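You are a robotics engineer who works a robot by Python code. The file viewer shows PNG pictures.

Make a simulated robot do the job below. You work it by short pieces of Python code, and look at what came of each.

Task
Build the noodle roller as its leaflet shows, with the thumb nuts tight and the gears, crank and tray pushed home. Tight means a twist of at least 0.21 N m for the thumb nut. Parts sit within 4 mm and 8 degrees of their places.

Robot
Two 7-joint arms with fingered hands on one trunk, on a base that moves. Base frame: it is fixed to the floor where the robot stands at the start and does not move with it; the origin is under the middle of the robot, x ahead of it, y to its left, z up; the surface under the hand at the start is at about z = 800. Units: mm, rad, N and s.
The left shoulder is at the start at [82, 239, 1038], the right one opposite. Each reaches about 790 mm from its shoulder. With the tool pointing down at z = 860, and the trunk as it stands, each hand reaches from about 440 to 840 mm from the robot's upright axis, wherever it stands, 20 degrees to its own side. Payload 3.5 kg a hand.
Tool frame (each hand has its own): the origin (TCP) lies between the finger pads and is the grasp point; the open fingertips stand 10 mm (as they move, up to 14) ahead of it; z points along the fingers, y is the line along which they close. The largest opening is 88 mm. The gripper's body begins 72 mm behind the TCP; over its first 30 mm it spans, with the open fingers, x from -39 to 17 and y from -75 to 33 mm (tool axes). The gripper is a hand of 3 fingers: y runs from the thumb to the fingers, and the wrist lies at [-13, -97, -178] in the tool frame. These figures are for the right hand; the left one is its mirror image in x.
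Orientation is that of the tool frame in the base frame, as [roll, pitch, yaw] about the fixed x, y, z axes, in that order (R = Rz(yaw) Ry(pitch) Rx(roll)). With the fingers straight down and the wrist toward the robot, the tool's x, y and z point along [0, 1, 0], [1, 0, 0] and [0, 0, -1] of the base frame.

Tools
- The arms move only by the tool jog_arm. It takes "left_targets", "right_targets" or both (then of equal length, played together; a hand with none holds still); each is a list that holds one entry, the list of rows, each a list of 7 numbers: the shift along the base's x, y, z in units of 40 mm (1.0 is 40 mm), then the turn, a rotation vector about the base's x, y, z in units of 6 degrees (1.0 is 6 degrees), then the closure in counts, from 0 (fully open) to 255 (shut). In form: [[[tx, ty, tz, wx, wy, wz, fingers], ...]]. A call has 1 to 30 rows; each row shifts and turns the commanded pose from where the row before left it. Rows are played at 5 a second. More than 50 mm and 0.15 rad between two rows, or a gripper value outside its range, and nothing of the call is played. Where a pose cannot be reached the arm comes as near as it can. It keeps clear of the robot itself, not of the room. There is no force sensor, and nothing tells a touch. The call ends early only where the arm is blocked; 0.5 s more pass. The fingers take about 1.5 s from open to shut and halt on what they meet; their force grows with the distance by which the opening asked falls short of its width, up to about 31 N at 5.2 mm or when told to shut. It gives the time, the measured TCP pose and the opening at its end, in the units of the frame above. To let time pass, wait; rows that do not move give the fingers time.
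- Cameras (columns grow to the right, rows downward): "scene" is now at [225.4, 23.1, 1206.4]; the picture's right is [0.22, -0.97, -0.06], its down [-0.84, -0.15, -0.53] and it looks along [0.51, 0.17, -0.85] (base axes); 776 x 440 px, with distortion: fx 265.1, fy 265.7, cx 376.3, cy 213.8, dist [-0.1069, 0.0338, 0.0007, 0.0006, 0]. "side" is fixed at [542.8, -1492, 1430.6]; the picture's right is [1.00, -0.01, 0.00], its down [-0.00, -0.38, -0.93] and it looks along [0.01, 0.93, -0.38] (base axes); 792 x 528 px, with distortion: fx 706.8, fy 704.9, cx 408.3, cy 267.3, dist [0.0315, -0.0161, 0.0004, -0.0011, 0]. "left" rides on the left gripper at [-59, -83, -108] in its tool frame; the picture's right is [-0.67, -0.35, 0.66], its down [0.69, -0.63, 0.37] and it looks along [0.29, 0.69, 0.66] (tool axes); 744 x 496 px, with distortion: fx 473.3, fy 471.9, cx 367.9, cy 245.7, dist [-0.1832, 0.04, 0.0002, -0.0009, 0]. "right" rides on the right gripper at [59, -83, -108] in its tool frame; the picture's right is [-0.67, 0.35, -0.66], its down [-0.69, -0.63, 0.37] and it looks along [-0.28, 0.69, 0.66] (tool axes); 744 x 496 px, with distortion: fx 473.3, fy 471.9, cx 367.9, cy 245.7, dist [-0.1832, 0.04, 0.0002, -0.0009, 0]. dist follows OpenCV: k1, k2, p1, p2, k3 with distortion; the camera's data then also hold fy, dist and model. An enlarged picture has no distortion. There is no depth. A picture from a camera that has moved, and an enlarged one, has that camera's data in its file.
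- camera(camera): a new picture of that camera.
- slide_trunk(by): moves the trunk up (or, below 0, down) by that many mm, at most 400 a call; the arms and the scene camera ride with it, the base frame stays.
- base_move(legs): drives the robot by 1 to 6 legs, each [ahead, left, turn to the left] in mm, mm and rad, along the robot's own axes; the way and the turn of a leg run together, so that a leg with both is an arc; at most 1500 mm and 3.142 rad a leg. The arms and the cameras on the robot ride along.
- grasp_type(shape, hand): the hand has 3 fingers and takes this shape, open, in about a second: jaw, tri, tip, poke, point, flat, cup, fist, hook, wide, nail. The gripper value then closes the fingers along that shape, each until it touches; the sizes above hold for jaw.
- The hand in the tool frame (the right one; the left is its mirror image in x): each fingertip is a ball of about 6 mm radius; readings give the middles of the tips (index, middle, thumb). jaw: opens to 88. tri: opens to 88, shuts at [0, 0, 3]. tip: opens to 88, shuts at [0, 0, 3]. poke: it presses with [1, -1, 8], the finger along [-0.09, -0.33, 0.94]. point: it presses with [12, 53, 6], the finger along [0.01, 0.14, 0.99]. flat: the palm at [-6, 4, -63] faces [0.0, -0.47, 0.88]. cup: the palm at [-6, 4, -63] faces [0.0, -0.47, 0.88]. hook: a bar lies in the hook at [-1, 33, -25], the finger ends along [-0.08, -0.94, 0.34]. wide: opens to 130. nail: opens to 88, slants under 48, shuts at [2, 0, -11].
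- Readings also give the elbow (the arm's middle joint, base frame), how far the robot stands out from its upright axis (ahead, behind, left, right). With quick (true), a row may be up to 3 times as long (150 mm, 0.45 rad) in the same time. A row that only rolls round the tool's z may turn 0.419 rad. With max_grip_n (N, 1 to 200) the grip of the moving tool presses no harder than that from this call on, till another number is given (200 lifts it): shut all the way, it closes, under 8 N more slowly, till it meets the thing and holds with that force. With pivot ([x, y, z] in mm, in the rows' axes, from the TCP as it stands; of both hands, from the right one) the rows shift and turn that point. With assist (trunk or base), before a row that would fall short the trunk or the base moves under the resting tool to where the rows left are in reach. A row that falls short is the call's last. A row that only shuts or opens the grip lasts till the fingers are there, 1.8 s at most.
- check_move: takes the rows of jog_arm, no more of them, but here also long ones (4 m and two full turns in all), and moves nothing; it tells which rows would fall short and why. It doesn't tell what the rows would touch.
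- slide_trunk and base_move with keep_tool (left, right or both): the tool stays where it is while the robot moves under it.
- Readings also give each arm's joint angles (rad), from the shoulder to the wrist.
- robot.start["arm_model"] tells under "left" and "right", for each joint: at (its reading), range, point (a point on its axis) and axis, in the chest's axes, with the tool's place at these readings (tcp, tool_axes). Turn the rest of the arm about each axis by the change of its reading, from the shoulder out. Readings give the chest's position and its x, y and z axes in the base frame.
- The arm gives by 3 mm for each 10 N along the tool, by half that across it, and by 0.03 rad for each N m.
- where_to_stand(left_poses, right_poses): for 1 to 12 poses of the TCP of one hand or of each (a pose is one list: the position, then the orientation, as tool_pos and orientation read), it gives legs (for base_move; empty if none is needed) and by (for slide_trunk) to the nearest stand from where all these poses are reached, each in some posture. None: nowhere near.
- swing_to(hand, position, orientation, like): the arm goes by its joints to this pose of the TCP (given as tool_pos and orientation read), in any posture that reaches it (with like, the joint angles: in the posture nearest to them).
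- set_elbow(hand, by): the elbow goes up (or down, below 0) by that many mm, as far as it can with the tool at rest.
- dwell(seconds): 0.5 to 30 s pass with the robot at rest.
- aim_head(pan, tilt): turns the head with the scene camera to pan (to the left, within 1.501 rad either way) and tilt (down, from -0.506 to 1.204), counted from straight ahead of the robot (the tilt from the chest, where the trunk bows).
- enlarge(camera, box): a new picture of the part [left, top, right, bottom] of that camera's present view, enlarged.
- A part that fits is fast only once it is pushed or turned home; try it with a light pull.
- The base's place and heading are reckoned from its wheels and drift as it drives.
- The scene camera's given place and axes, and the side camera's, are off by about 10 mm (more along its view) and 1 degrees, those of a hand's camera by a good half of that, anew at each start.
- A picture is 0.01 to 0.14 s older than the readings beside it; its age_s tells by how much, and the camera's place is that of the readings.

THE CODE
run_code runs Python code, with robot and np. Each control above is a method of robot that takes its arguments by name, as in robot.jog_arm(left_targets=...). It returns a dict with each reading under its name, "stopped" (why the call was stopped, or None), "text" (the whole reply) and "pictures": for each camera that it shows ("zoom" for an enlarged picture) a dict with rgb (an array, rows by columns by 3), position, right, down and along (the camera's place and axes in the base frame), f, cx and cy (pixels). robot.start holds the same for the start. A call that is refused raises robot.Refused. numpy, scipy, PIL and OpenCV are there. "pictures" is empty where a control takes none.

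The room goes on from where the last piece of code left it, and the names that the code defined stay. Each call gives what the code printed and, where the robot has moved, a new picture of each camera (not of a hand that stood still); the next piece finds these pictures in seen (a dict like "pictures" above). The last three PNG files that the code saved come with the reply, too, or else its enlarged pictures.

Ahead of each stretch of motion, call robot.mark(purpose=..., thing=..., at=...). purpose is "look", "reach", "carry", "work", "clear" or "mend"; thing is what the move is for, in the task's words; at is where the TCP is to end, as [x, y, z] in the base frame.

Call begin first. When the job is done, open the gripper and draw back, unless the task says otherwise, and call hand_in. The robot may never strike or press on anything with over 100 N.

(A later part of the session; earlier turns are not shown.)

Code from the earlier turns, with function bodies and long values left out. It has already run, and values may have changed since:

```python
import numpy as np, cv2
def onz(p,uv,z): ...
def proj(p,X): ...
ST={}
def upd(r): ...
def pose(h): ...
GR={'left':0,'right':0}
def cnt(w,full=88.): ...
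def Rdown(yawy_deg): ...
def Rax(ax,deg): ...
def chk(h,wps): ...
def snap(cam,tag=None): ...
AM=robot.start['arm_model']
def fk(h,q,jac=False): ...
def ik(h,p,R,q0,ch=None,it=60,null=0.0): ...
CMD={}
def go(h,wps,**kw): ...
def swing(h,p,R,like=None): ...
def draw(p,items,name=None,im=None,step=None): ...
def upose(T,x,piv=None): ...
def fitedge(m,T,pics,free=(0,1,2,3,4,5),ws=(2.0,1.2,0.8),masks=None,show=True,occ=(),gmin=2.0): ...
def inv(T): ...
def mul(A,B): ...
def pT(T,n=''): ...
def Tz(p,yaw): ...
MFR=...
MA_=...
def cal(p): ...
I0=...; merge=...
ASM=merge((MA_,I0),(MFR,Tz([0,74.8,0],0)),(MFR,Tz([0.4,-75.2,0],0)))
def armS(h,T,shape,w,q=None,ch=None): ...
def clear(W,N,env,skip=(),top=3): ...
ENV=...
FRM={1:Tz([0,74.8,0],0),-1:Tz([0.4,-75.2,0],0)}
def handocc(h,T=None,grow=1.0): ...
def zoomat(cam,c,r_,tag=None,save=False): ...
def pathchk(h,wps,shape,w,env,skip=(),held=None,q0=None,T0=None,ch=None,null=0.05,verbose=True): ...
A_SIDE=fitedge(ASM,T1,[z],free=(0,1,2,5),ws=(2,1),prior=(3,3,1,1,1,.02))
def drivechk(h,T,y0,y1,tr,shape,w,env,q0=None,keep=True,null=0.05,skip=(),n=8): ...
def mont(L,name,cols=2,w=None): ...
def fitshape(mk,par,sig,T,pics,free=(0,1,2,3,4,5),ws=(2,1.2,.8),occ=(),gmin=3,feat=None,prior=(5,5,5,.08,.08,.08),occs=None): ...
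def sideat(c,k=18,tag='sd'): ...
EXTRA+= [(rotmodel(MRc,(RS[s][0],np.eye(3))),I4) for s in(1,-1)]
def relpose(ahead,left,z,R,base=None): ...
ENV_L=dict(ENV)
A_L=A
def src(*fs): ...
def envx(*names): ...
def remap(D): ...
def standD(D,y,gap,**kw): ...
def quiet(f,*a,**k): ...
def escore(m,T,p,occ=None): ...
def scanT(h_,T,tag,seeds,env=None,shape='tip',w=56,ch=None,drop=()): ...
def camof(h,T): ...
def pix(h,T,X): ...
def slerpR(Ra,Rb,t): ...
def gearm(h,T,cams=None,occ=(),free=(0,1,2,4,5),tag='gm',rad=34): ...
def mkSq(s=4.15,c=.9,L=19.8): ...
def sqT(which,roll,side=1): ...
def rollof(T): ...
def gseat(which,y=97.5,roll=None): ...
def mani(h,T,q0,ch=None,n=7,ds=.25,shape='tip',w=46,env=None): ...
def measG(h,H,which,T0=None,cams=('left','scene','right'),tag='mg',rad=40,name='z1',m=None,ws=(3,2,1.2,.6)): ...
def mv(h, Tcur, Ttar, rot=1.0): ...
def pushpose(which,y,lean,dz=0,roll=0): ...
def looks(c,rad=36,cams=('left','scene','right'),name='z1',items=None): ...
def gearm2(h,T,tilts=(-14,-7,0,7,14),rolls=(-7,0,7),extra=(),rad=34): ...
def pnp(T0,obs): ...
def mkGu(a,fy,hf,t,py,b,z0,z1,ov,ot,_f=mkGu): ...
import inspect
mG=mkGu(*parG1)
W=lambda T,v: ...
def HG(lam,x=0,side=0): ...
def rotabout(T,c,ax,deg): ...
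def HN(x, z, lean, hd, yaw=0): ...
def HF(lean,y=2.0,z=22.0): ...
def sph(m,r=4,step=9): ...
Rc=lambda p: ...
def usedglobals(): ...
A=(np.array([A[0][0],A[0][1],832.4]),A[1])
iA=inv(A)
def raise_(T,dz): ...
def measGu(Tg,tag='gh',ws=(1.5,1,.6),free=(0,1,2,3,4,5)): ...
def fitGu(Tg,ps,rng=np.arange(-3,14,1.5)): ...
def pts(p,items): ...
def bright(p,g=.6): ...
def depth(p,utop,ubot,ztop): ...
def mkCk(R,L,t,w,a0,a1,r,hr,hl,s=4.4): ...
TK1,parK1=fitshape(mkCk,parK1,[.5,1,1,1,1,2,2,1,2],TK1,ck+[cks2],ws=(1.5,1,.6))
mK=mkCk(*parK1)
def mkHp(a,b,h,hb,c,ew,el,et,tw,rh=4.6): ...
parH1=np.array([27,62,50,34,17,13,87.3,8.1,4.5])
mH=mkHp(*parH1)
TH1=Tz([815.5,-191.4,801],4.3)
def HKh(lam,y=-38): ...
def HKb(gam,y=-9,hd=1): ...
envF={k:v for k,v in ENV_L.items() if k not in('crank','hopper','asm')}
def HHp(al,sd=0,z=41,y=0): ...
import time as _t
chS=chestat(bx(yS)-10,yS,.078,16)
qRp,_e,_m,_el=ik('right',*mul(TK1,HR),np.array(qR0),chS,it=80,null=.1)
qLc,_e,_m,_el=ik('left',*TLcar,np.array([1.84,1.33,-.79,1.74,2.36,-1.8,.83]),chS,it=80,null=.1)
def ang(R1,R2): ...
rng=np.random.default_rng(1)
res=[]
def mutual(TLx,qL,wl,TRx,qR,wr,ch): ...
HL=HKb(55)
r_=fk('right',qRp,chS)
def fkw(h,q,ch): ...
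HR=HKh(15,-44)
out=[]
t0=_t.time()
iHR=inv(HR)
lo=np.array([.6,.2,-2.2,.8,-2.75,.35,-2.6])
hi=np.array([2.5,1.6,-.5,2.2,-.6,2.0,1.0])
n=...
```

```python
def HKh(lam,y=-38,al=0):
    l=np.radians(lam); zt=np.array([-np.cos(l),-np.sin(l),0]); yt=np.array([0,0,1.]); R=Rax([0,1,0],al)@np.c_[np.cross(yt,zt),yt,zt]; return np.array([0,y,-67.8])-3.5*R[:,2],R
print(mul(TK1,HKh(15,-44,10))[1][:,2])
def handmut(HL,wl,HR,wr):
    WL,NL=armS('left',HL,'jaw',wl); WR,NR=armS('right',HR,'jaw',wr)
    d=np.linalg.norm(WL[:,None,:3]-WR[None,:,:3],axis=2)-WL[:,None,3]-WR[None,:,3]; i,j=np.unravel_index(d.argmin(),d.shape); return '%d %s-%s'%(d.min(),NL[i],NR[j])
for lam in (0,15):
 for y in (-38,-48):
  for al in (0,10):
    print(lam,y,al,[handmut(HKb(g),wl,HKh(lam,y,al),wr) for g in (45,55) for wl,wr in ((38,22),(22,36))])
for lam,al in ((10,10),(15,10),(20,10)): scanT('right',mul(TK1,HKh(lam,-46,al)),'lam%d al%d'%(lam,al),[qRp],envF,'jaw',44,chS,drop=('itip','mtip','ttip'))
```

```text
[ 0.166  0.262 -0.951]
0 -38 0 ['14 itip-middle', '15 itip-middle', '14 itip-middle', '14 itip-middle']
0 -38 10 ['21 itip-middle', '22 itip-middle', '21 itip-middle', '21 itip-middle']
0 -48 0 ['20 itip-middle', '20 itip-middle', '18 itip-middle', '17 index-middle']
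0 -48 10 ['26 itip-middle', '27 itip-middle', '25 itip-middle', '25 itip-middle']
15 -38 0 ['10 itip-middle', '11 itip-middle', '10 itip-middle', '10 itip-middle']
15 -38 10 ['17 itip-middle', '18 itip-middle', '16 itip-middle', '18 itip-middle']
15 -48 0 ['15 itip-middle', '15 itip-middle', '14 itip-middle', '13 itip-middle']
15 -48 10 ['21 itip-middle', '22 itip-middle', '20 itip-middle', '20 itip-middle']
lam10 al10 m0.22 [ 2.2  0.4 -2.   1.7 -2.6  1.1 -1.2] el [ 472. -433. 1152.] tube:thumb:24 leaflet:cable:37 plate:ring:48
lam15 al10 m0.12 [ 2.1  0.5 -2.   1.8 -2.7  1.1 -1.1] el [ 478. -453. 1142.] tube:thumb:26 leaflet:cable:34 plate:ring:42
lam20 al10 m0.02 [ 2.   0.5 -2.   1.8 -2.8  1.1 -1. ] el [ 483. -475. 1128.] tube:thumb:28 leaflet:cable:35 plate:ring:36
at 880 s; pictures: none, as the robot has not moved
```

```python
th=np.degrees(ST['robot x, y, heading'][2]); pL,RL_=CMD['left']
TLc=relpose(545,190,1130,Rdown(th-15))
wL=[dict(p=pL-RL_[:,2]*22+[0,0,3],v=12),dict(p=pL+A[1]@[0,62,70],v=30),dict(p=pL+A[1]@[-5,75,190],R=slerpR(RL_,TLc[1],.6),v=42,g=cnt(42)),dict(p=TLc[0],R=TLc[1],v=42)]
qq,_=pathchk('left',wL,'jaw',80,ENV)
t_=quiet(chk,'left',wL)['text']; print(t_[:60])
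D_=mul(A,inv(A_L)); iD=inv(D_); envD=dict(ENV_L,asm=(ASM,A_L))
print('L'); drivechk('left',mul(iD,TLc),775,-265,16,'jaw',42,envD,q0=qq,keep=False,n=9)
print('R'); drivechk('right',mul(iD,CMD['right']),775,-265,16,'tip',88,envD,keep=False,n=9)
```

```text
wp 0 [516. 963. 856.] (6.8, 'asm', 'ttip')  m 0.81 e 0 [ 1.16  1.08 -0.89  1.7   1.73 -0.8   0.93] [ 192. 1252.  989.]
  wp 1 [ 519. 1011.  906.] (23.8, 'asm', 'itip')  m 0.82 e 0 [ 1.19  1.18 -0.8   1.65  1.97 -0.93  0.81] [ 178. 1267. 1014.]
  wp 2 [ 516. 1024. 1026.] (57.2, 'asm', 'itip')  m 0.81 e 0 [ 1.61  1.23 -0.9   1.68  1.96 -1.42  1.1 ] [ 202. 1251. 1104.]
  wp 3 [ 457. 1033. 1130.] (102.9, 'asm', 'itip')  m 0.70 e 0 [ 1.96  1.3  -0.98  1.76  2.16 -1.84  1.28] [ 185. 1242. 1177.]
every row is in reach
left fingertips at the last pose, as n
L
  y 775 m 0.69 e 0 [ 1.99  1.3  -0.99  1.76  2.17 -1.84  1.29] [ 258. 1232. 1177.] [(181.2, 'asm', 'itip'), (238.1, 'table', 'upper')]
  y 645 m 0.69 e 0 [ 2.    1.31 -1.    1.76  2.17 -1.83  1.28] [ 267. 1102. 1178.] [(156.2, 'asm', 'ttip'), (227.5, 'tray', 'upper')]
  y 515 m 0.69 e 0 [ 2.01  1.31 -1.01  1.76  2.17 -1.83  1.28] [ 277.  972. 1179.] [(158.8, 'asm', 'itip'), (178.1, 'spindle', 'upper')]
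  y 385 m 0.69 e 0 [ 2.01  1.31 -1.02  1.76  2.17 -1.82  1.28] [ 286.  842. 1180.] [(140.8, 'posts', 'upper'), (149.5, 'spindle', 'upper')]
  y 255 m 0.69 e 0 [ 2.02  1.31 -1.03  1.76  2.17 -1.82  1.27] [ 296.  712. 1181.] [(117.8, 'posts', 'upper'), (149.6, 'spindle', 'upper')]
  y 125 m 0.69 e 0 [ 2.02  1.31 -1.04  1.76  2.17 -1.81  1.27] [ 305.  582. 1182.] [(118.2, 'posts', 'upper'), (120.2, 'leaflet', 'ttip')]
  y -5 m 0.69 e 0 [ 2.03  1.32 -1.04  1.76  2.17 -1.81  1.27] [ 315.  452. 1182.] [(100.3, 'leaflet', 'ttip'), (118.4, 'posts', 'upper')]
  y -135 m 0.69 e 0 [ 2.03  1.32 -1.05  1.76  2.17 -1.8   1.27] [ 325.  322. 1183.] [(101.0, 'leaflet', 'ttip'), (133.1, 'posts', 'upper')]
  y -265 m 0.69 e 0 [ 2.03  1.32 -1.05  1.76  2.17 -1.8   1.27] [ 334.  192. 1183.] [(101.6, 'leaflet', 'ttip'), (186.4, 'posts', 'upper')]
R
  y 775 m 0.38 e 0 [ 2.56  1.72 -1.76  1.89 -2.34  2.03 -2.62] [ 212.  297. 1202.] [(141.9, 'posts', 'upper'), (155.9, 'leaflet', 'itip')]
  y 645 m 0.37 e 0 [ 2.51  1.72 -1.7   1.89 -2.35  2.05 -2.63] [ 224.  166. 1200.] [(67.2, 'leaflet', 'ttip'), (140.9, 'posts', 'upper')]
  y 515 m 0.36 e 0 [ 2.47  1.72 -1.66  1.89 -2.36  2.06 -2.64] [ 235.   36. 1198.] [(55.5, 'leaflet', 'ttip'), (140.2, 'posts', 'upper')]
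  y 385 m 0.36 e 0 [ 2.45  1.72 -1.63  1.89 -2.37  2.07 -2.64] [ 246.  -94. 1197.] [(56.5, 'leaflet', 'ttip'), (165.9, 'posts', 'upper')]
  y 255 m 0.36 e 0 [ 2.43  1.72 -1.61  1.89 -2.37  2.08 -2.65] [ 257. -224. 1196.] [(57.6, 'leaflet', 'ttip'), (241.0, 'tube', 'itip')]
  y 125 m 0.35 e 0 [ 2.42  1.72 -1.6   1.89 -2.37  2.08 -2.65] [ 267. -355. 1195.] [(79.2, 'leaflet', 'ttip'), (244.2, 'table', 'upper')]
  y -5 m 0.35 e 0 [ 2.41  1.72 -1.59  1.89 -2.38  2.08 -2.65] [ 278. -485. 1195.] [(190.9, 'leaflet', 'ttip'), (213.1, 'plate', 'upper')]
  y -135 m 0.35 e 0 [ 2.41  1.72 -1.58  1.89 -2.38  2.08 -2.65] [ 288. -615. 1195.] [(210.8, 'plate', 'upper'), (215.9, 'mleaf', 'itip')]
  y -265 m 0.35 e 0 [ 2.4   1.72 -1.58  1.89 -2.38  2.09 -2.65] [ 298. -745. 1195.] [(209.9, 'plate', 'upper'), (215.1, 'mleaf', 'itip')]
at 882 s; pictures: scene, left, side
```

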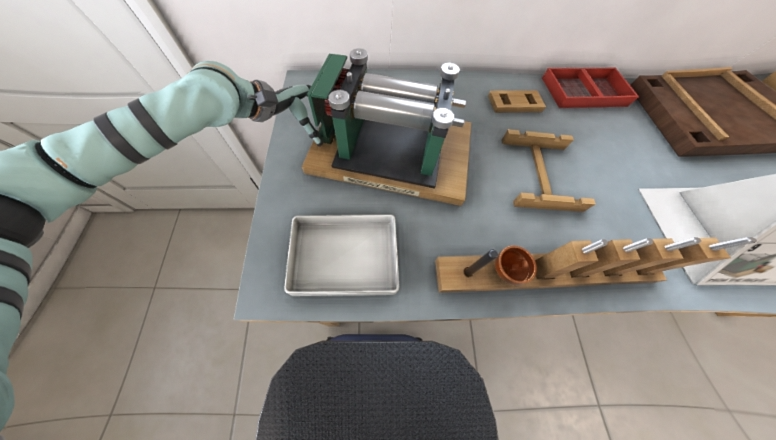

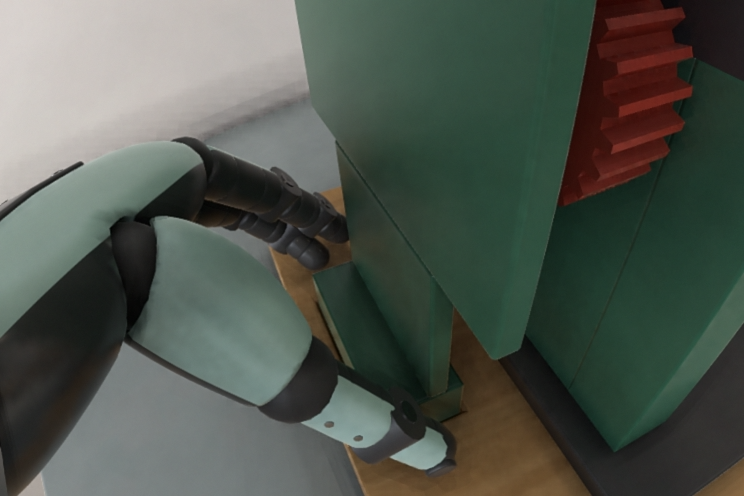

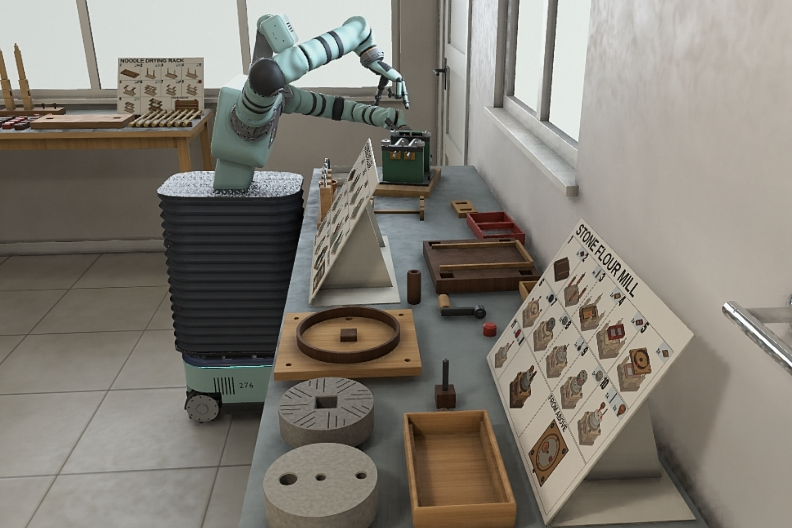

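```python
robot.mark(purpose='clear',thing='guard',at=TLc[0].tolist())
go('left',wL)
Tg=mul(A,Tz([0.1,127,-20.6],0))
ps=[cal(zoomat('left',W(Tg,[0,-20,75]),110,'gdl')),cal(zoomat('scene',W(Tg,[0,-10,65]),95,'gds'))]
A882=A; cal(zoomat('scene',W(ENV['tray'][1],[0,0,10]),110,'tray_s2')); snap('left'); 
try: cal(zoomat('left',W(ENV['tray'][1],[0,0,10]),110,'tray_l2'))
except Exception as e: print(e)
T_=fitedge(mG,Tg,ps,ws=(2,1.2,.6),show=False,occ=[(merge((MA_,I0),(MFR,FRM[1]),*EXTRA[:-1]),A)]); pT(mul(iA,T_))
mont([draw(p,[(mG,T_)]) for p in ps],'m1')
```

```text
left p [ 457.4 1033.8 1128.8] y [ 0.993 -0.118  0.001] z [ 0.    -0.002 -1.   ] w 42.3 q [ 1.98  1.31 -0.99  1.78  2.17 -1.84  1.29] elb [ 180. 1246. 1181.]
t 885.3 base [-56.9, 769.5, 0.138] chest [-4.4, 775.4, 1056.6]
   left meas-cmd [ 0.6  1.1 -1.2] [-0.12 -0.02  0.34]
1090.1398121152008 is not a number from 0 to 744
 [  0.4 128.9 -21.4] rpy deg [ 0.4 -0.2 -0.1]
at 886 s; pictures: scene, left, side, m1.png
```

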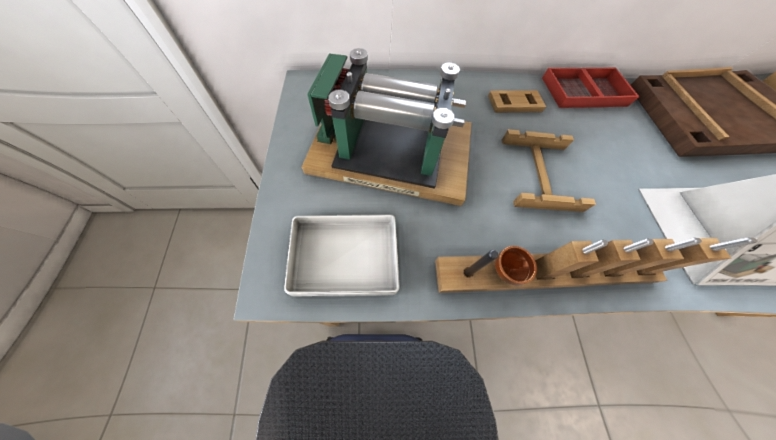

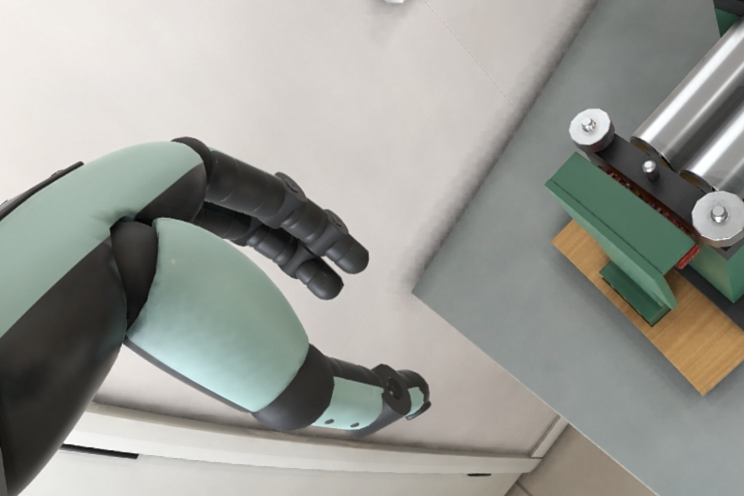

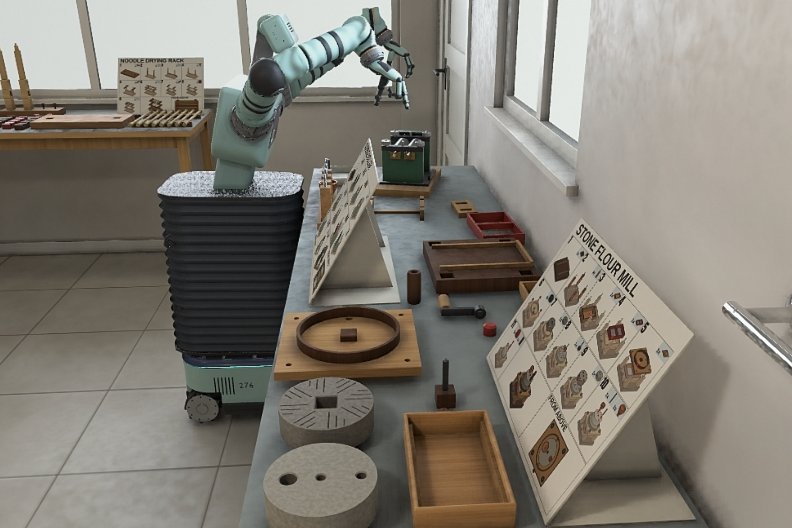

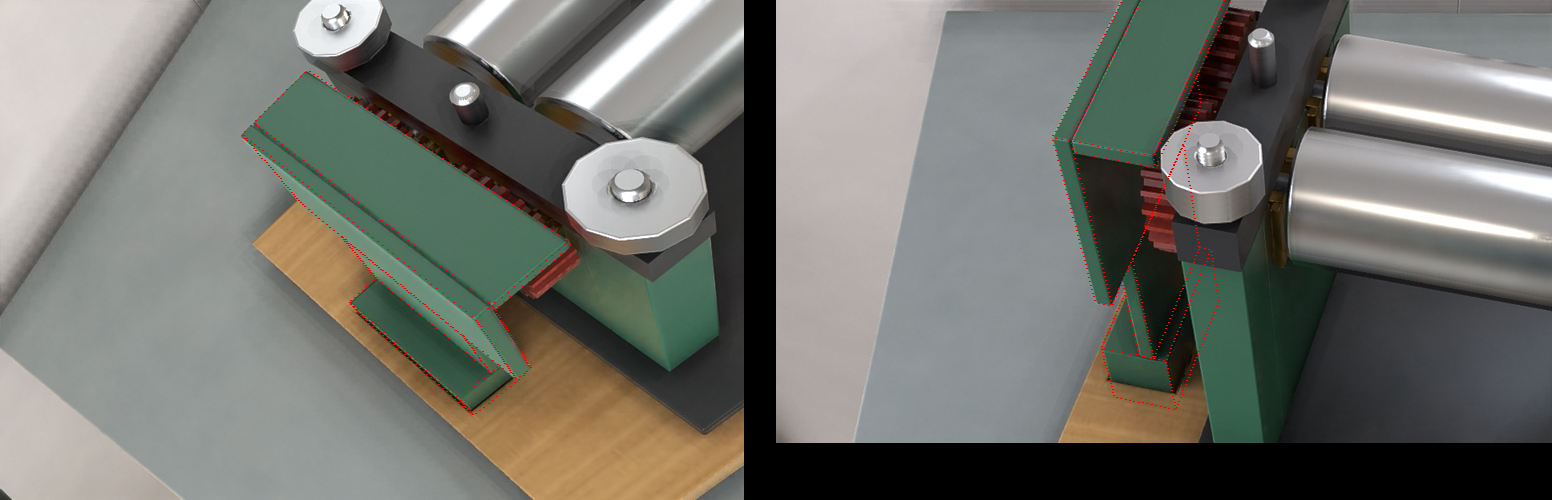

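```python
D_=mul(A,inv(A_L))
robot.mark(purpose='reach',thing='crank',at=mul(D_,mul(TK1,HKh(8,-44,8)))[0].tolist())
standD(D_,-280,38)
TKc=mul(D_,TK1); THc=mul(D_,TH1)
a=cal(zoomat('scene',W(TKc,[0,-30,-35]),75,'ck3s')); b=cal(zoomat('scene',W(THc,[0,0,25]),110,'hp3s'))
mont([draw(a,[(mK,TKc)]),draw(b,[(mH,THc)])],'m1')
```

```text
left p [ 589.1    9.2 1129.5] y [ 0.996 -0.084 -0.001] z [-0.001 -0.005 -1.   ] w 42.3 q [ 1.98  1.31 -0.99  1.77  2.17 -1.84  1.29] elb [ 307.  207. 1178.]
right p [ 644.5 -561.2 1124.3] y [ 0.907 -0.42   0.002] z [ 0.001 -0.001 -1.   ] w 80.5 q [ 2.63  1.71 -1.85  1.89 -2.31  2.   -2.6 ] elb [ 355. -729. 1211.]
t 891.5 base [84.5, -273.7, 0.178] chest [137.4, -266.4, 1056.8]
at 892 s; pictures: scene, right, left, side, m1.png
```

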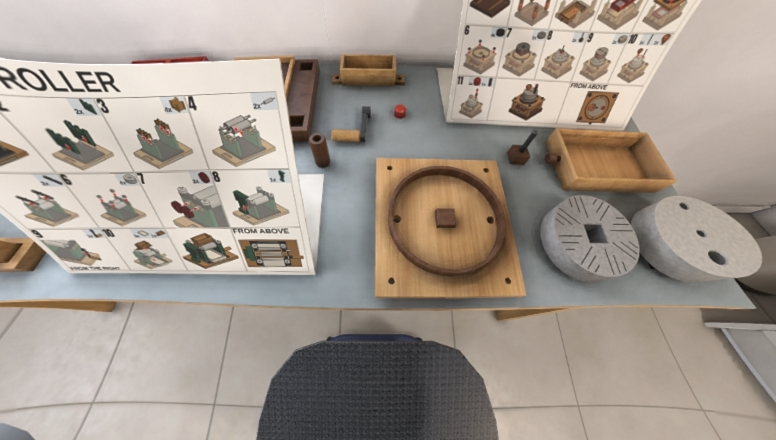

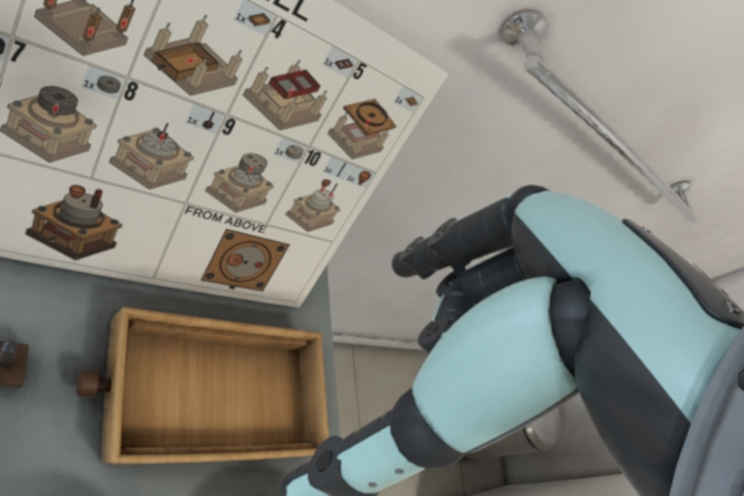

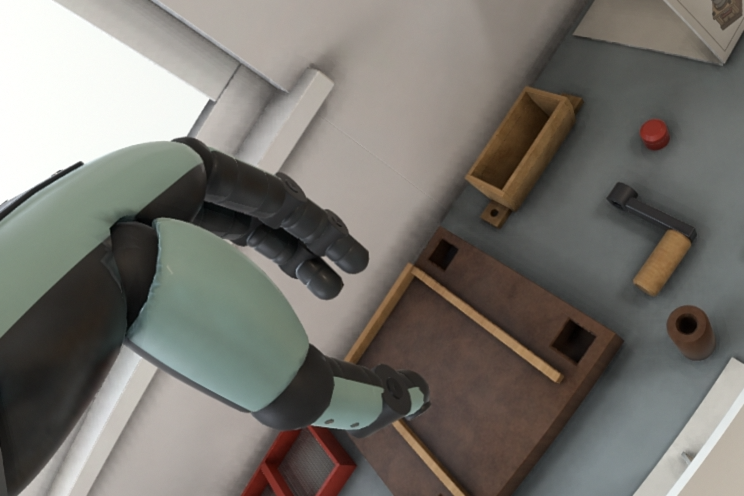

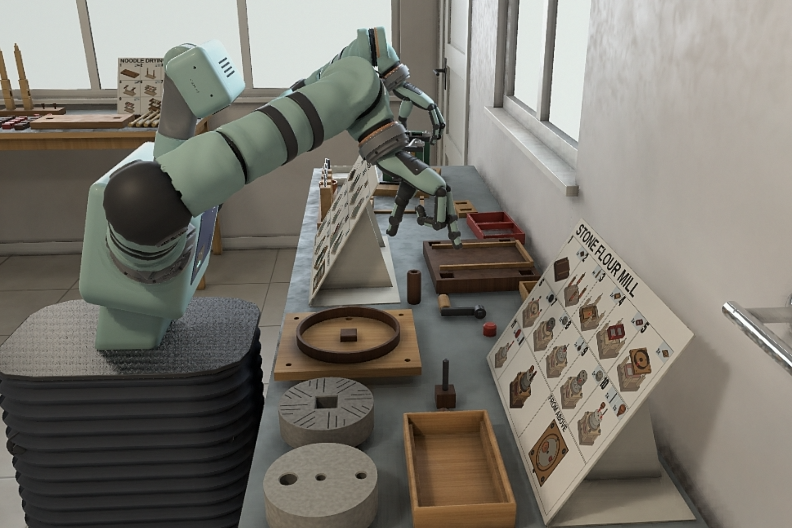

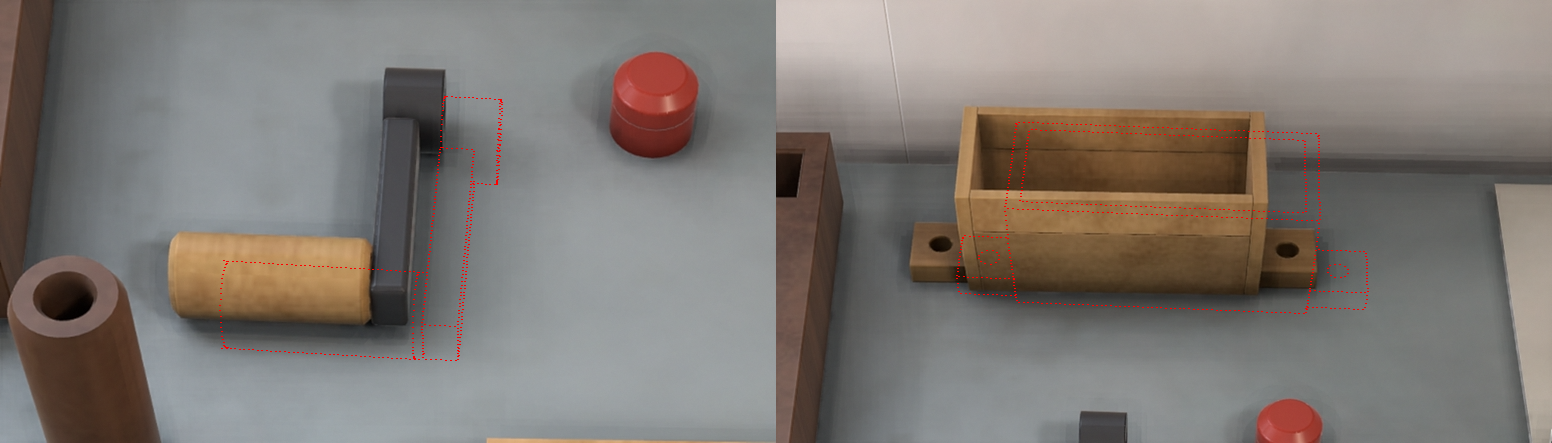

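```python
def shiftT(T,d): return (T[0]+np.array(d,float),T[1])
def coarse(m,T,ps,dx,dy,dz=(0,),dyaw=(0,)):
    best=max(((sum(escore(m,(T[0]+[x,y,z],Rax([0,0,1],w)@T[1]),p) for p in ps),x,y,z,w) for x in dx for y in dy for z in dz for w in dyaw)); print('coarse',np.round(best,1))
    return (T[0]+np.array(best[1:4]),Rax([0,0,1],best[4])@T[1])
def fitflat(m,T,ps,ws=(2,1.2,.6),free=(0,1,5),occ=()):
    return fitedge(m,T,ps,free=free,ws=ws,show=False,occ=occ)
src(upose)
kl=cal(zoomat('left',W(TKc,[0,-30,-35])+[10,17,0],70,'ck3l')); hl=cal(zoomat('left',W(THc,[0,0,25])+[8,20,0],100,'hp3l'))
TK2=coarse(mK,TKc,[a,kl],range(4,17,2),range(11,24,2),dyaw=(0,1.5)); TH2=coarse(mH,THc,[b,hl],range(2,17,2),range(14,27,2),dyaw=(0,1.5))
TK2=fitflat(mK,TK2,[a,kl],free=(0,1,2,3,4,5)); print(TK2[0].round(1),TK2[1].round(3))
TH2,parH2=fitshape(mkHp,parH1,[1,1,1.5,2,3,1,1.5,1,1],TH2,[b,hl],free=(0,1,2,5),ws=(2,1.2,.7)); pT(TH2); mH2=mkHp(*parH2)
mont([draw(a,[(mK,TK2)]),draw(kl,[(mK,TK2)]),draw(b,[(mH2,TH2)]),draw(hl,[(mH2,TH2)])],'m1')
```

```text
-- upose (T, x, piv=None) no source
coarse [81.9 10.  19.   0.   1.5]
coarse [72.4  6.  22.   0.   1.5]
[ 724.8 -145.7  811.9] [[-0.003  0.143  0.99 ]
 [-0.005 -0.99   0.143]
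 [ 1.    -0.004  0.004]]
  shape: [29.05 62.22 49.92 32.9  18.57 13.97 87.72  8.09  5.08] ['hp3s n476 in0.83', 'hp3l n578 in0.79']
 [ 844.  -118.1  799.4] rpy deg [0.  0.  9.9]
at 894 s; pictures: m1.png
```

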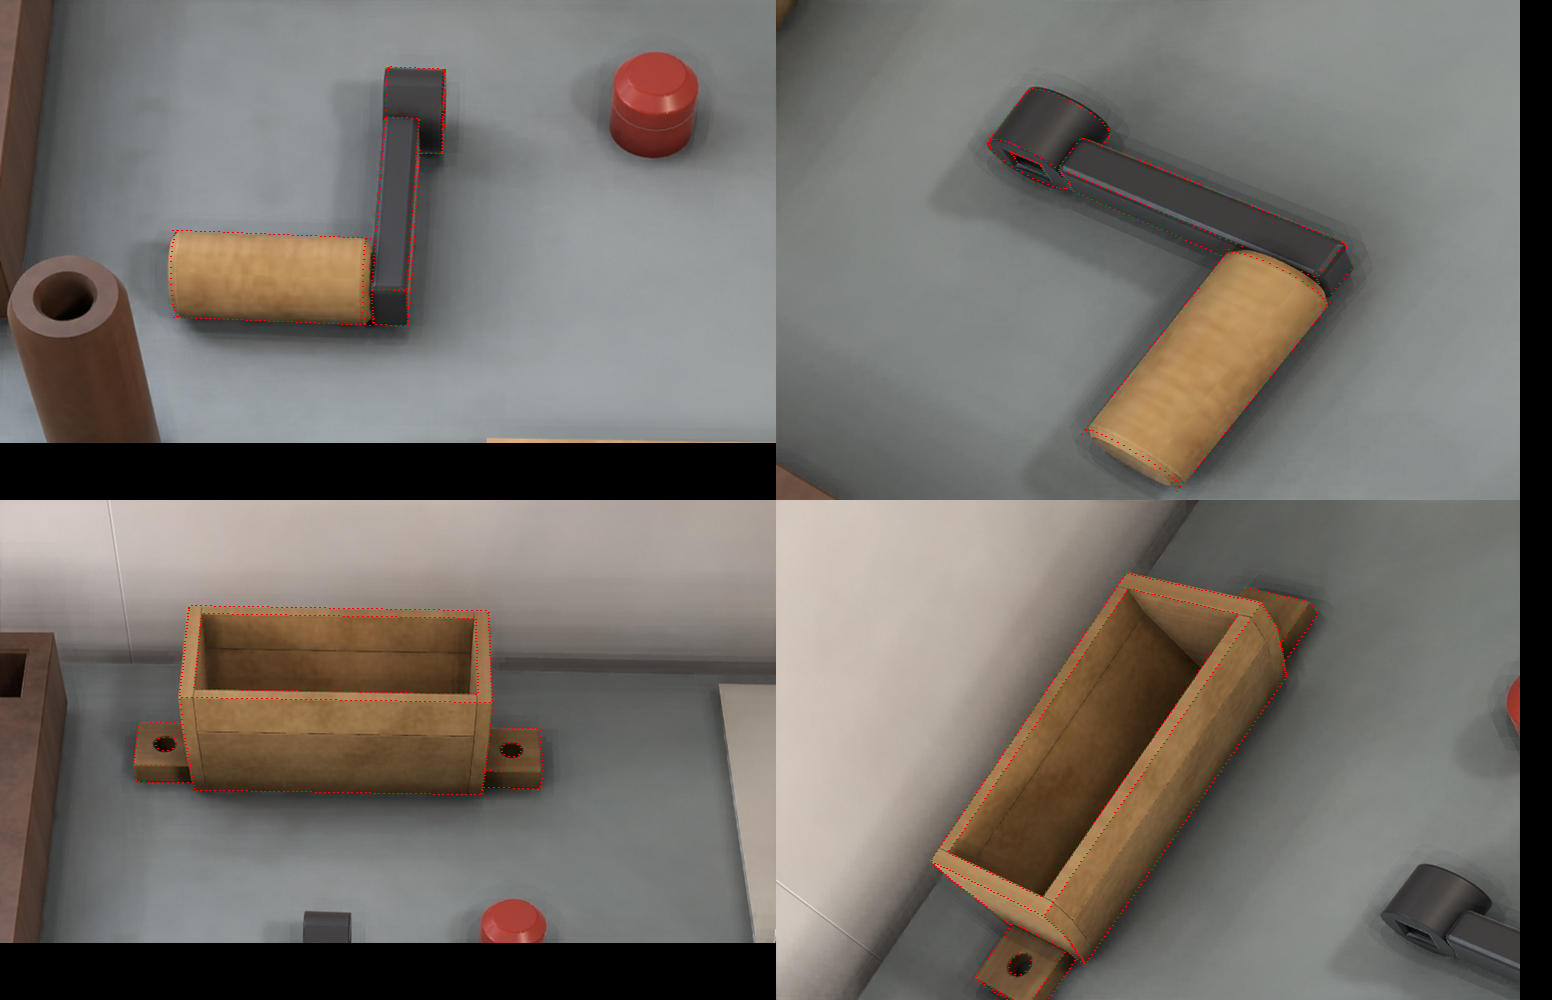

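```python
mH=mH2; parH1=parH2
Rz_=Tz([0,0,0],5.5)[1]; D892=(np.r_[(TK2[0]-Rz_@TK1[0])[:2],0],Rz_); remap(D892)
HR=HKh(8,-44,8); Tp=mul(TK2,HR); pT(Tp)
pR,RR_=CMD['right']
pre=Tp[0]-Tp[1][:,2]*30
wR=[dict(p=Tp[0]+[-10,-75,150],R=slerpR(RR_,Tp[1],.8),v=45,g=cnt(44)),dict(p=pre,R=Tp[1],v=30)]
envK=envx('crank','asm')
qq,_=pathchk('right',wR+[dict(p=Tp[0]),dict(p=Tp[0]+[5,-10,70]),dict(p=Tp[0]+[0,-90,200])],'jaw',88,envK)
print(quiet(chk,'right',wR+[dict(p=Tp[0])])['text'][:200])
```

```text
base in the old frame [  44. -273.    0.] 0.082 gap 43
 [ 651.  -112.4  815.3] rpy deg [171.7  -8.2  99.4]
  wp 0 [ 641. -187.  965.] (35.4, 'leaflet', 'cam')  m 0.37 e 0 [ 2.22  0.8  -1.68  1.88 -2.4   1.49 -1.71] [ 509. -502. 1204.]
  wp 1 [ 647. -117.  845.] (1.4, 'leaflet', 'cable')  m 0.28 e 0 [ 2.07  0.51 -1.84  1.67 -2.59  1.25 -1.46] [ 526. -425. 1139.]
  wp 2 [ 651. -112.  815.] (2.4, 'table', 'ttip')  m 0.24 e 0 [ 2.03  0.45 -1.88  1.62 -2.62  1.22 -1.41] [ 527. -414. 1121.]
  wp 3 [ 656. -122.  885.] (9.0, 'leaflet', 'cable')  m 0.28 e 0 [ 2.18  0.55 -1.86  1.68 -2.45  1.2  -1.5 ] [ 517. -433. 1173.]
  wp 4 [ 651. -202. 1015.] (1.9, 'leaflet', 'cam')  m 0.43 e 0 [ 2.4   0.91 -1.8   1.89 -2.21  1.25 -1.78] [ 481. -530. 1246.]
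every row is in reach
right fingertips at the last pose, as now bent (base frame): [[699.0, -107.0, 817.0], [646.0, -128.0, 850.0], [603.0, -121.0, 804.0]]
at 896 s; pictures: scene, side
```

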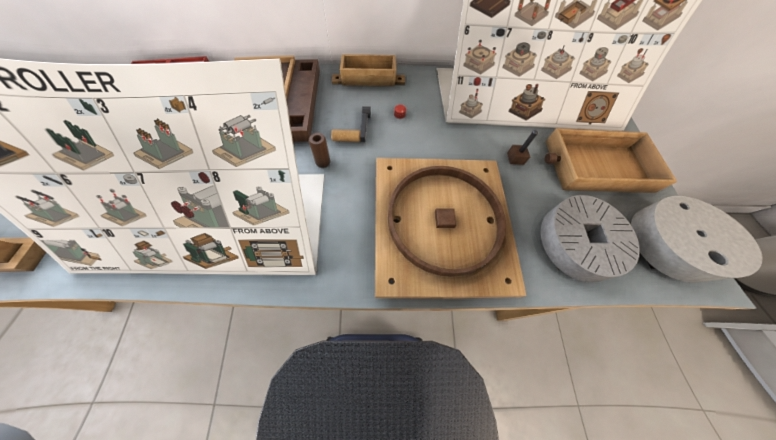

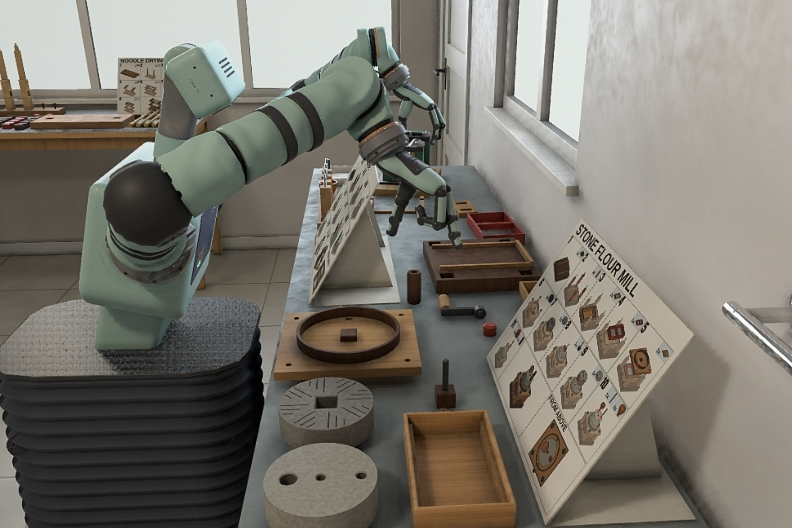

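```python
sc=cal(snap('scene')); m_,T_=ENV['leaflet']
print([proj(sc,W(T_,v)[None])[0].round() for v in ([0,-425,0],[0,-425,297])],'seen (315,274),(279,59)',W(T_,[0,-425,297]).round(), len(m_.boxes),[k for k in ENV])
print('stand plate corner',onz(sc,(324,175),801).round(),onz(sc,(317,274),801).round())
for lam,al in ((8,8),(16,4),(22,3)):
    HR=HKh(lam,-44,al); Tp=mul(TK2,HR); print(lam,al,handmut(HKb(50),38,HR,22),handmut(HKb(50),22,HR,36))
    wR=[dict(p=Tp[0]+[8,-125,110],R=slerpR(RR_,Tp[1],.9),v=45,g=cnt(44)),dict(p=Tp[0]+[2,-45,45],R=Tp[1],v=30),dict(p=Tp[0]-Tp[1][:,2]*22,v=20)]
    qq,_=pathchk('right',wR+[dict(p=Tp[0]),dict(p=Tp[0]+[2,-15,35]),dict(p=Tp[0]+[5,-130,110])],'jaw',88,envx('crank','asm','table'))
```

```text
[array([314., 273.]), array([282.,  65.])] seen (315,274),(279,59) [ 515.  -98. 1059.] 1 ['asm', 'table', 'wall', 'sill', 'gears', 'posts', 'spindle', 'leaflet', 'tray', 'cradle', 'mleaf', 'redcap', 'tube', 'mspin', 'stone1', 'stone2', 'drawer', 'plate', 'mbase', 'hopper', 'crank']
stand plate corner [557. -88. 801.] [ 372. -126.  801.]
8 8 20 itip-middle 20 itip-middle
  wp 0 [ 659. -237.  925.] (84.8, 'plate', 'ttip')  m 0.33 e 0 [ 2.08  0.96 -1.69  1.99 -2.54  1.37 -1.7 ] [ 513. -556. 1173.]
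  wp 1 [ 653. -157.  860.] (28.5, 'leaflet', 'cable')  m 0.23 e 0 [ 2.04  0.66 -1.78  1.8  -2.63  1.29 -1.53] [ 531. -472. 1142.]
  wp 2 [ 648. -116.  837.] (21.7, 'leaflet', 'cable')  m 0.23 e 0 [ 2.03  0.5  -1.81  1.66 -2.62  1.27 -1.48] [ 529. -426. 1127.]
  wp 3 [ 651. -112.  815.] (25.4, 'tube', 'thumb')  m 0.22 e 0 [ 2.    0.46 -1.84  1.62 -2.65  1.25 -1.45] [ 529. -418. 1114.]
  wp 4 [ 653. -127.  850.] (22.6, 'leaflet', 'cable')  m 0.24 e 0 [ 2.08  0.54 -1.85  1.69 -2.57  1.23 -1.46] [ 526. -435. 1145.]
  wp 5 [ 656. -242.  925.] (19.4, 'leaflet', 'cable')  m 0.30 e 0 [ 2.23  0.97 -1.89  2.03 -2.48  1.17 -1.57] [ 500. -555. 1204.]
16 4 14 itip-middle 15 itip-middle
  wp 0 [ 659. -238.  925.] (86.3, 'plate', 'ttip')  m 0.38 e 0 [ 2.01  1.03 -1.62  1.99 -2.46  1.25 -1.69] [ 511. -579. 1157.]
  wp 1 [ 653. -158.  860.] (44.8, 'leaflet', 'cam')  m 0.26 e 0 [ 1.94  0.74 -1.69  1.82 -2.6   1.18 -1.51] [ 535. -503. 1122.]
  wp 2 [ 651. -119.  836.] (30.4, 'leaflet', 'cable')  m 0.25 e 0 [ 1.93  0.6  -1.72  1.69 -2.61  1.16 -1.46] [ 537. -460. 1108.]
  wp 3 [ 651. -113.  815.] (28.9, 'tube', 'ttip')  m 0.22 e 0 [ 1.91  0.55 -1.74  1.64 -2.64  1.14 -1.43] [ 537. -450. 1095.]
  wp 4 [ 653. -128.  850.] (29.4, 'leaflet', 'cable')  m 0.24 e 0 [ 1.99  0.63 -1.75  1.72 -2.56  1.13 -1.45] [ 534. -467. 1125.]
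  wp 5 [ 656. -243.  925.] (33.4, 'leaflet', 'cam')  m 0.31 e 0 [ 2.11  1.06 -1.77  2.02 -2.41  1.07 -1.6 ] [ 501. -585. 1180.]
22 3 12 itip-middle 12 itip-middle
  wp 0 [ 659. -238.  925.] (86.7, 'plate', 'ttip')  m 0.38 e 0 [ 1.95  1.07 -1.57  2.   -2.44  1.17 -1.64] [ 509. -595. 1146.]
  wp 1 [ 653. -158.  860.] (47.7, 'plate', 'ttip')  m 0.24 e 0 [ 1.87  0.79 -1.63  1.84 -2.62  1.1  -1.46] [ 536. -523. 1106.]
  wp 2 [ 652. -122.  835.] (36.9, 'tube', 'ttip')  m 0.21 e 0 [ 1.86  0.65 -1.66  1.72 -2.66  1.09 -1.41] [ 540. -483. 1091.]
  wp 3 [ 651. -113.  815.] (30.4, 'tube', 'ttip')  m 0.17 e 0 [ 1.83  0.61 -1.68  1.67 -2.69  1.07 -1.38] [ 540. -472. 1078.]
  wp 4 [ 653. -128.  850.] (34.7, 'tube', 'ttip')  m 0.20 e 0 [ 1.91  0.69 -1.69  1.75 -2.61  1.07 -1.4 ] [ 538. -489. 1108.]
  wp 5 [ 656. -243.  925.] (44.3, 'leaflet', 'cam')  m 0.26 e 0 [ 2.02  1.12 -1.69  2.03 -2.41  0.99 -1.57] [ 500. -604. 1162.]
at 898 s; pictures: none, as the robot has not moved
```

```python
HR=HKh(11,-44,7); Tp=mul(TK2,HR)
upd(robot.grasp_type(shape='jaw',hand='right')); GR['right']=0
wR=[dict(p=Tp[0]+[8,-130,115],R=slerpR(RR_,Tp[1],.9),v=45,g=cnt(44)),dict(p=Tp[0]+[2,-48,46],R=Tp[1],v=32),dict(p=Tp[0]-Tp[1][:,2]*22,v=20)]
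qq,_=pathchk('right',wR,'jaw',88,envx('asm','table'))
robot.mark(purpose='reach',thing='crank',at=Tp[0].tolist())
go('right',wR)
ps=[cal(zoomat(c,W(TK2,[0,-30,-35]),72,'ck4'+c)) for c in ('right','left','scene')]
T_=fitedge(mK,TK2,ps[:1],free=(0,1,2),ws=(3,2,1),show=False,occ=[handocc('right')]); print((T_[0]-TK2[0]).round(1))
print([W(inv(TK2),W(pose('right'),t)).round(1) for t in ST['right_fingertips']])
mont([draw(p,[(mK,TK2)]) for p in ps],'m1')
```

```text
wp 0 [ 659. -243.  930.] (89.1, 'plate', 'ttip')  m 0.35 e 0 [ 2.06  1.   -1.66  2.   -2.51  1.33 -1.71] [ 509. -571. 1168.]
  wp 1 [ 653. -161.  861.] (30.9, 'crank', 'ttip')  m 0.22 e 0 [ 2.    0.7  -1.75  1.82 -2.64  1.26 -1.52] [ 532. -487. 1134.]
  wp 2 [ 649. -117.  837.] (5.2, 'crank', 'mtip')  m 0.22 e 0 [ 2.    0.53 -1.79  1.67 -2.63  1.23 -1.46] [ 531. -439. 1121.]
right p [ 648.1 -116.9  833.2] y [0.982 0.142 0.122] z [ 0.09   0.211 -0.973] w 43.0 q [ 1.96  0.56 -1.73  1.7  -2.68  1.3  -1.5 ] elb [ 535. -448. 1112.]
t 904.5 base [84.5, -273.5, 0.178] chest [139.0, -265.7, 1056.2]
   right meas-cmd [-0.9  0.3 -3.5] [0.05 0.21 0.04]
[ 1.1  1.  -2.5]
[array([ 23.5, -45.1, -43.7]), array([ 20.4, -31.5, -43.1]), array([ 15.4, -40.4, -98.8])]
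at 905 s; pictures: scene, right, side, m1.png
```

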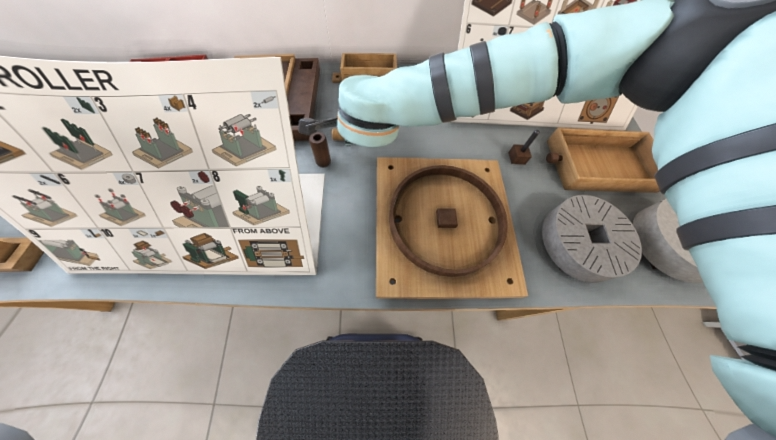

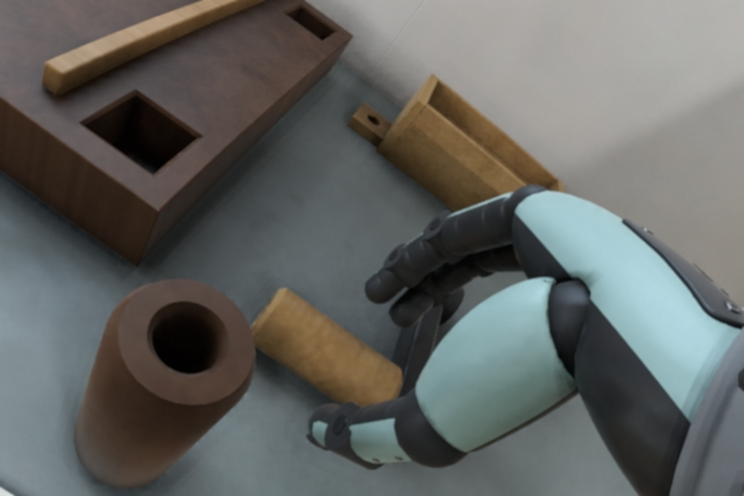

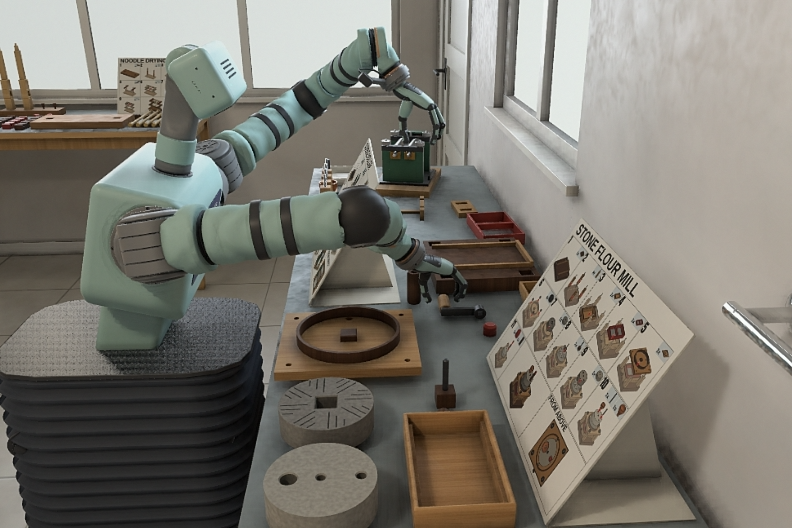

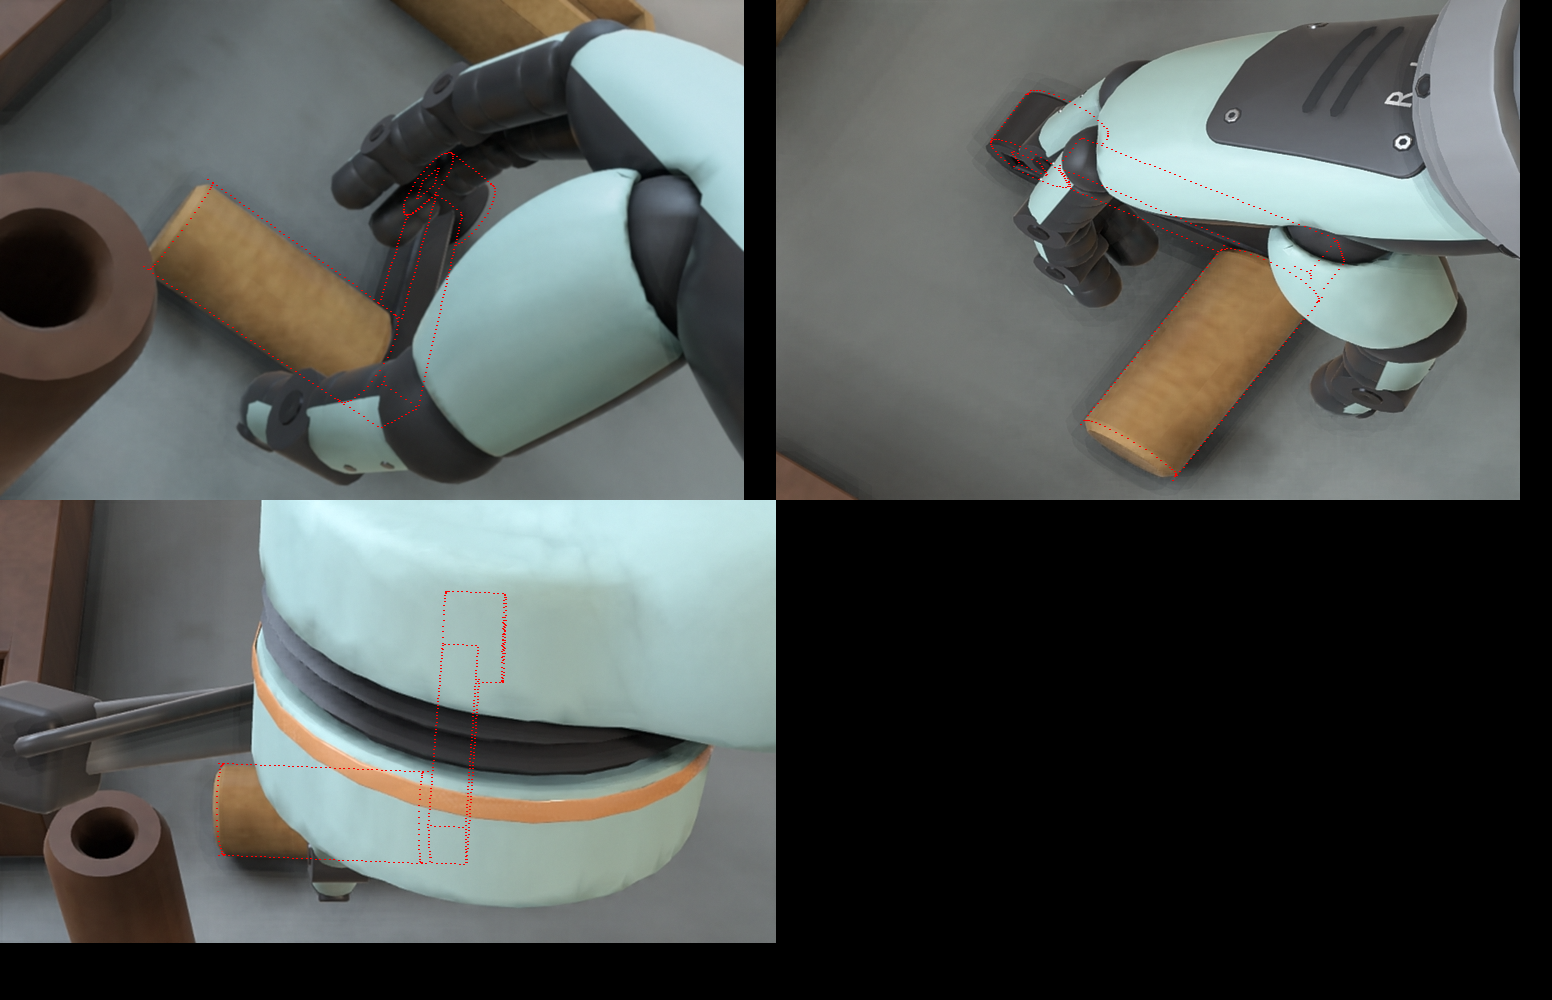

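```python
go('right',[dict(p=Tp[0]+[0.8,0.8,1.0],v=9,g=cnt(36)),dict(d=[0,0,0],g=255,gnow=True,n=3)],max_grip_n=22)
print([W(inv(TK2),W(pose('right'),t)).round(1) for t in ST['right_fingertips']])
ps=[cal(zoomat(c,W(TK2,[0,-30,-35]),72,'ck4'+c)) for c in ('right','left')]; s_=sideat(W(mul(A_SIDE,inv(A)) if False else I0,W(TK1,[0,-30,-35])),30,'cks')
mont([draw(p,[(mK,TK2)]) for p in ps]+[s_],'m1')
```

```text
right p [ 653.5 -113.9  813. ] y [0.982 0.143 0.122] z [ 0.09   0.211 -0.973] w 17.0 q [ 1.92  0.52 -1.74  1.65 -2.71  1.27 -1.49] elb [ 534. -438. 1095.]
t 907.7 base [84.5, -273.5, 0.178] chest [139.0, -265.9, 1056.2]
   right meas-cmd [ 1.6 -2.1 -3.3] [0.05 0.21 0.1 ]
[array([  1.3, -45.8, -50.3]), array([ -2.5, -32.6, -51.8]), array([ -2.2, -41.9, -81.8])]
at 908 s; pictures: scene, right, side, m1.png
```

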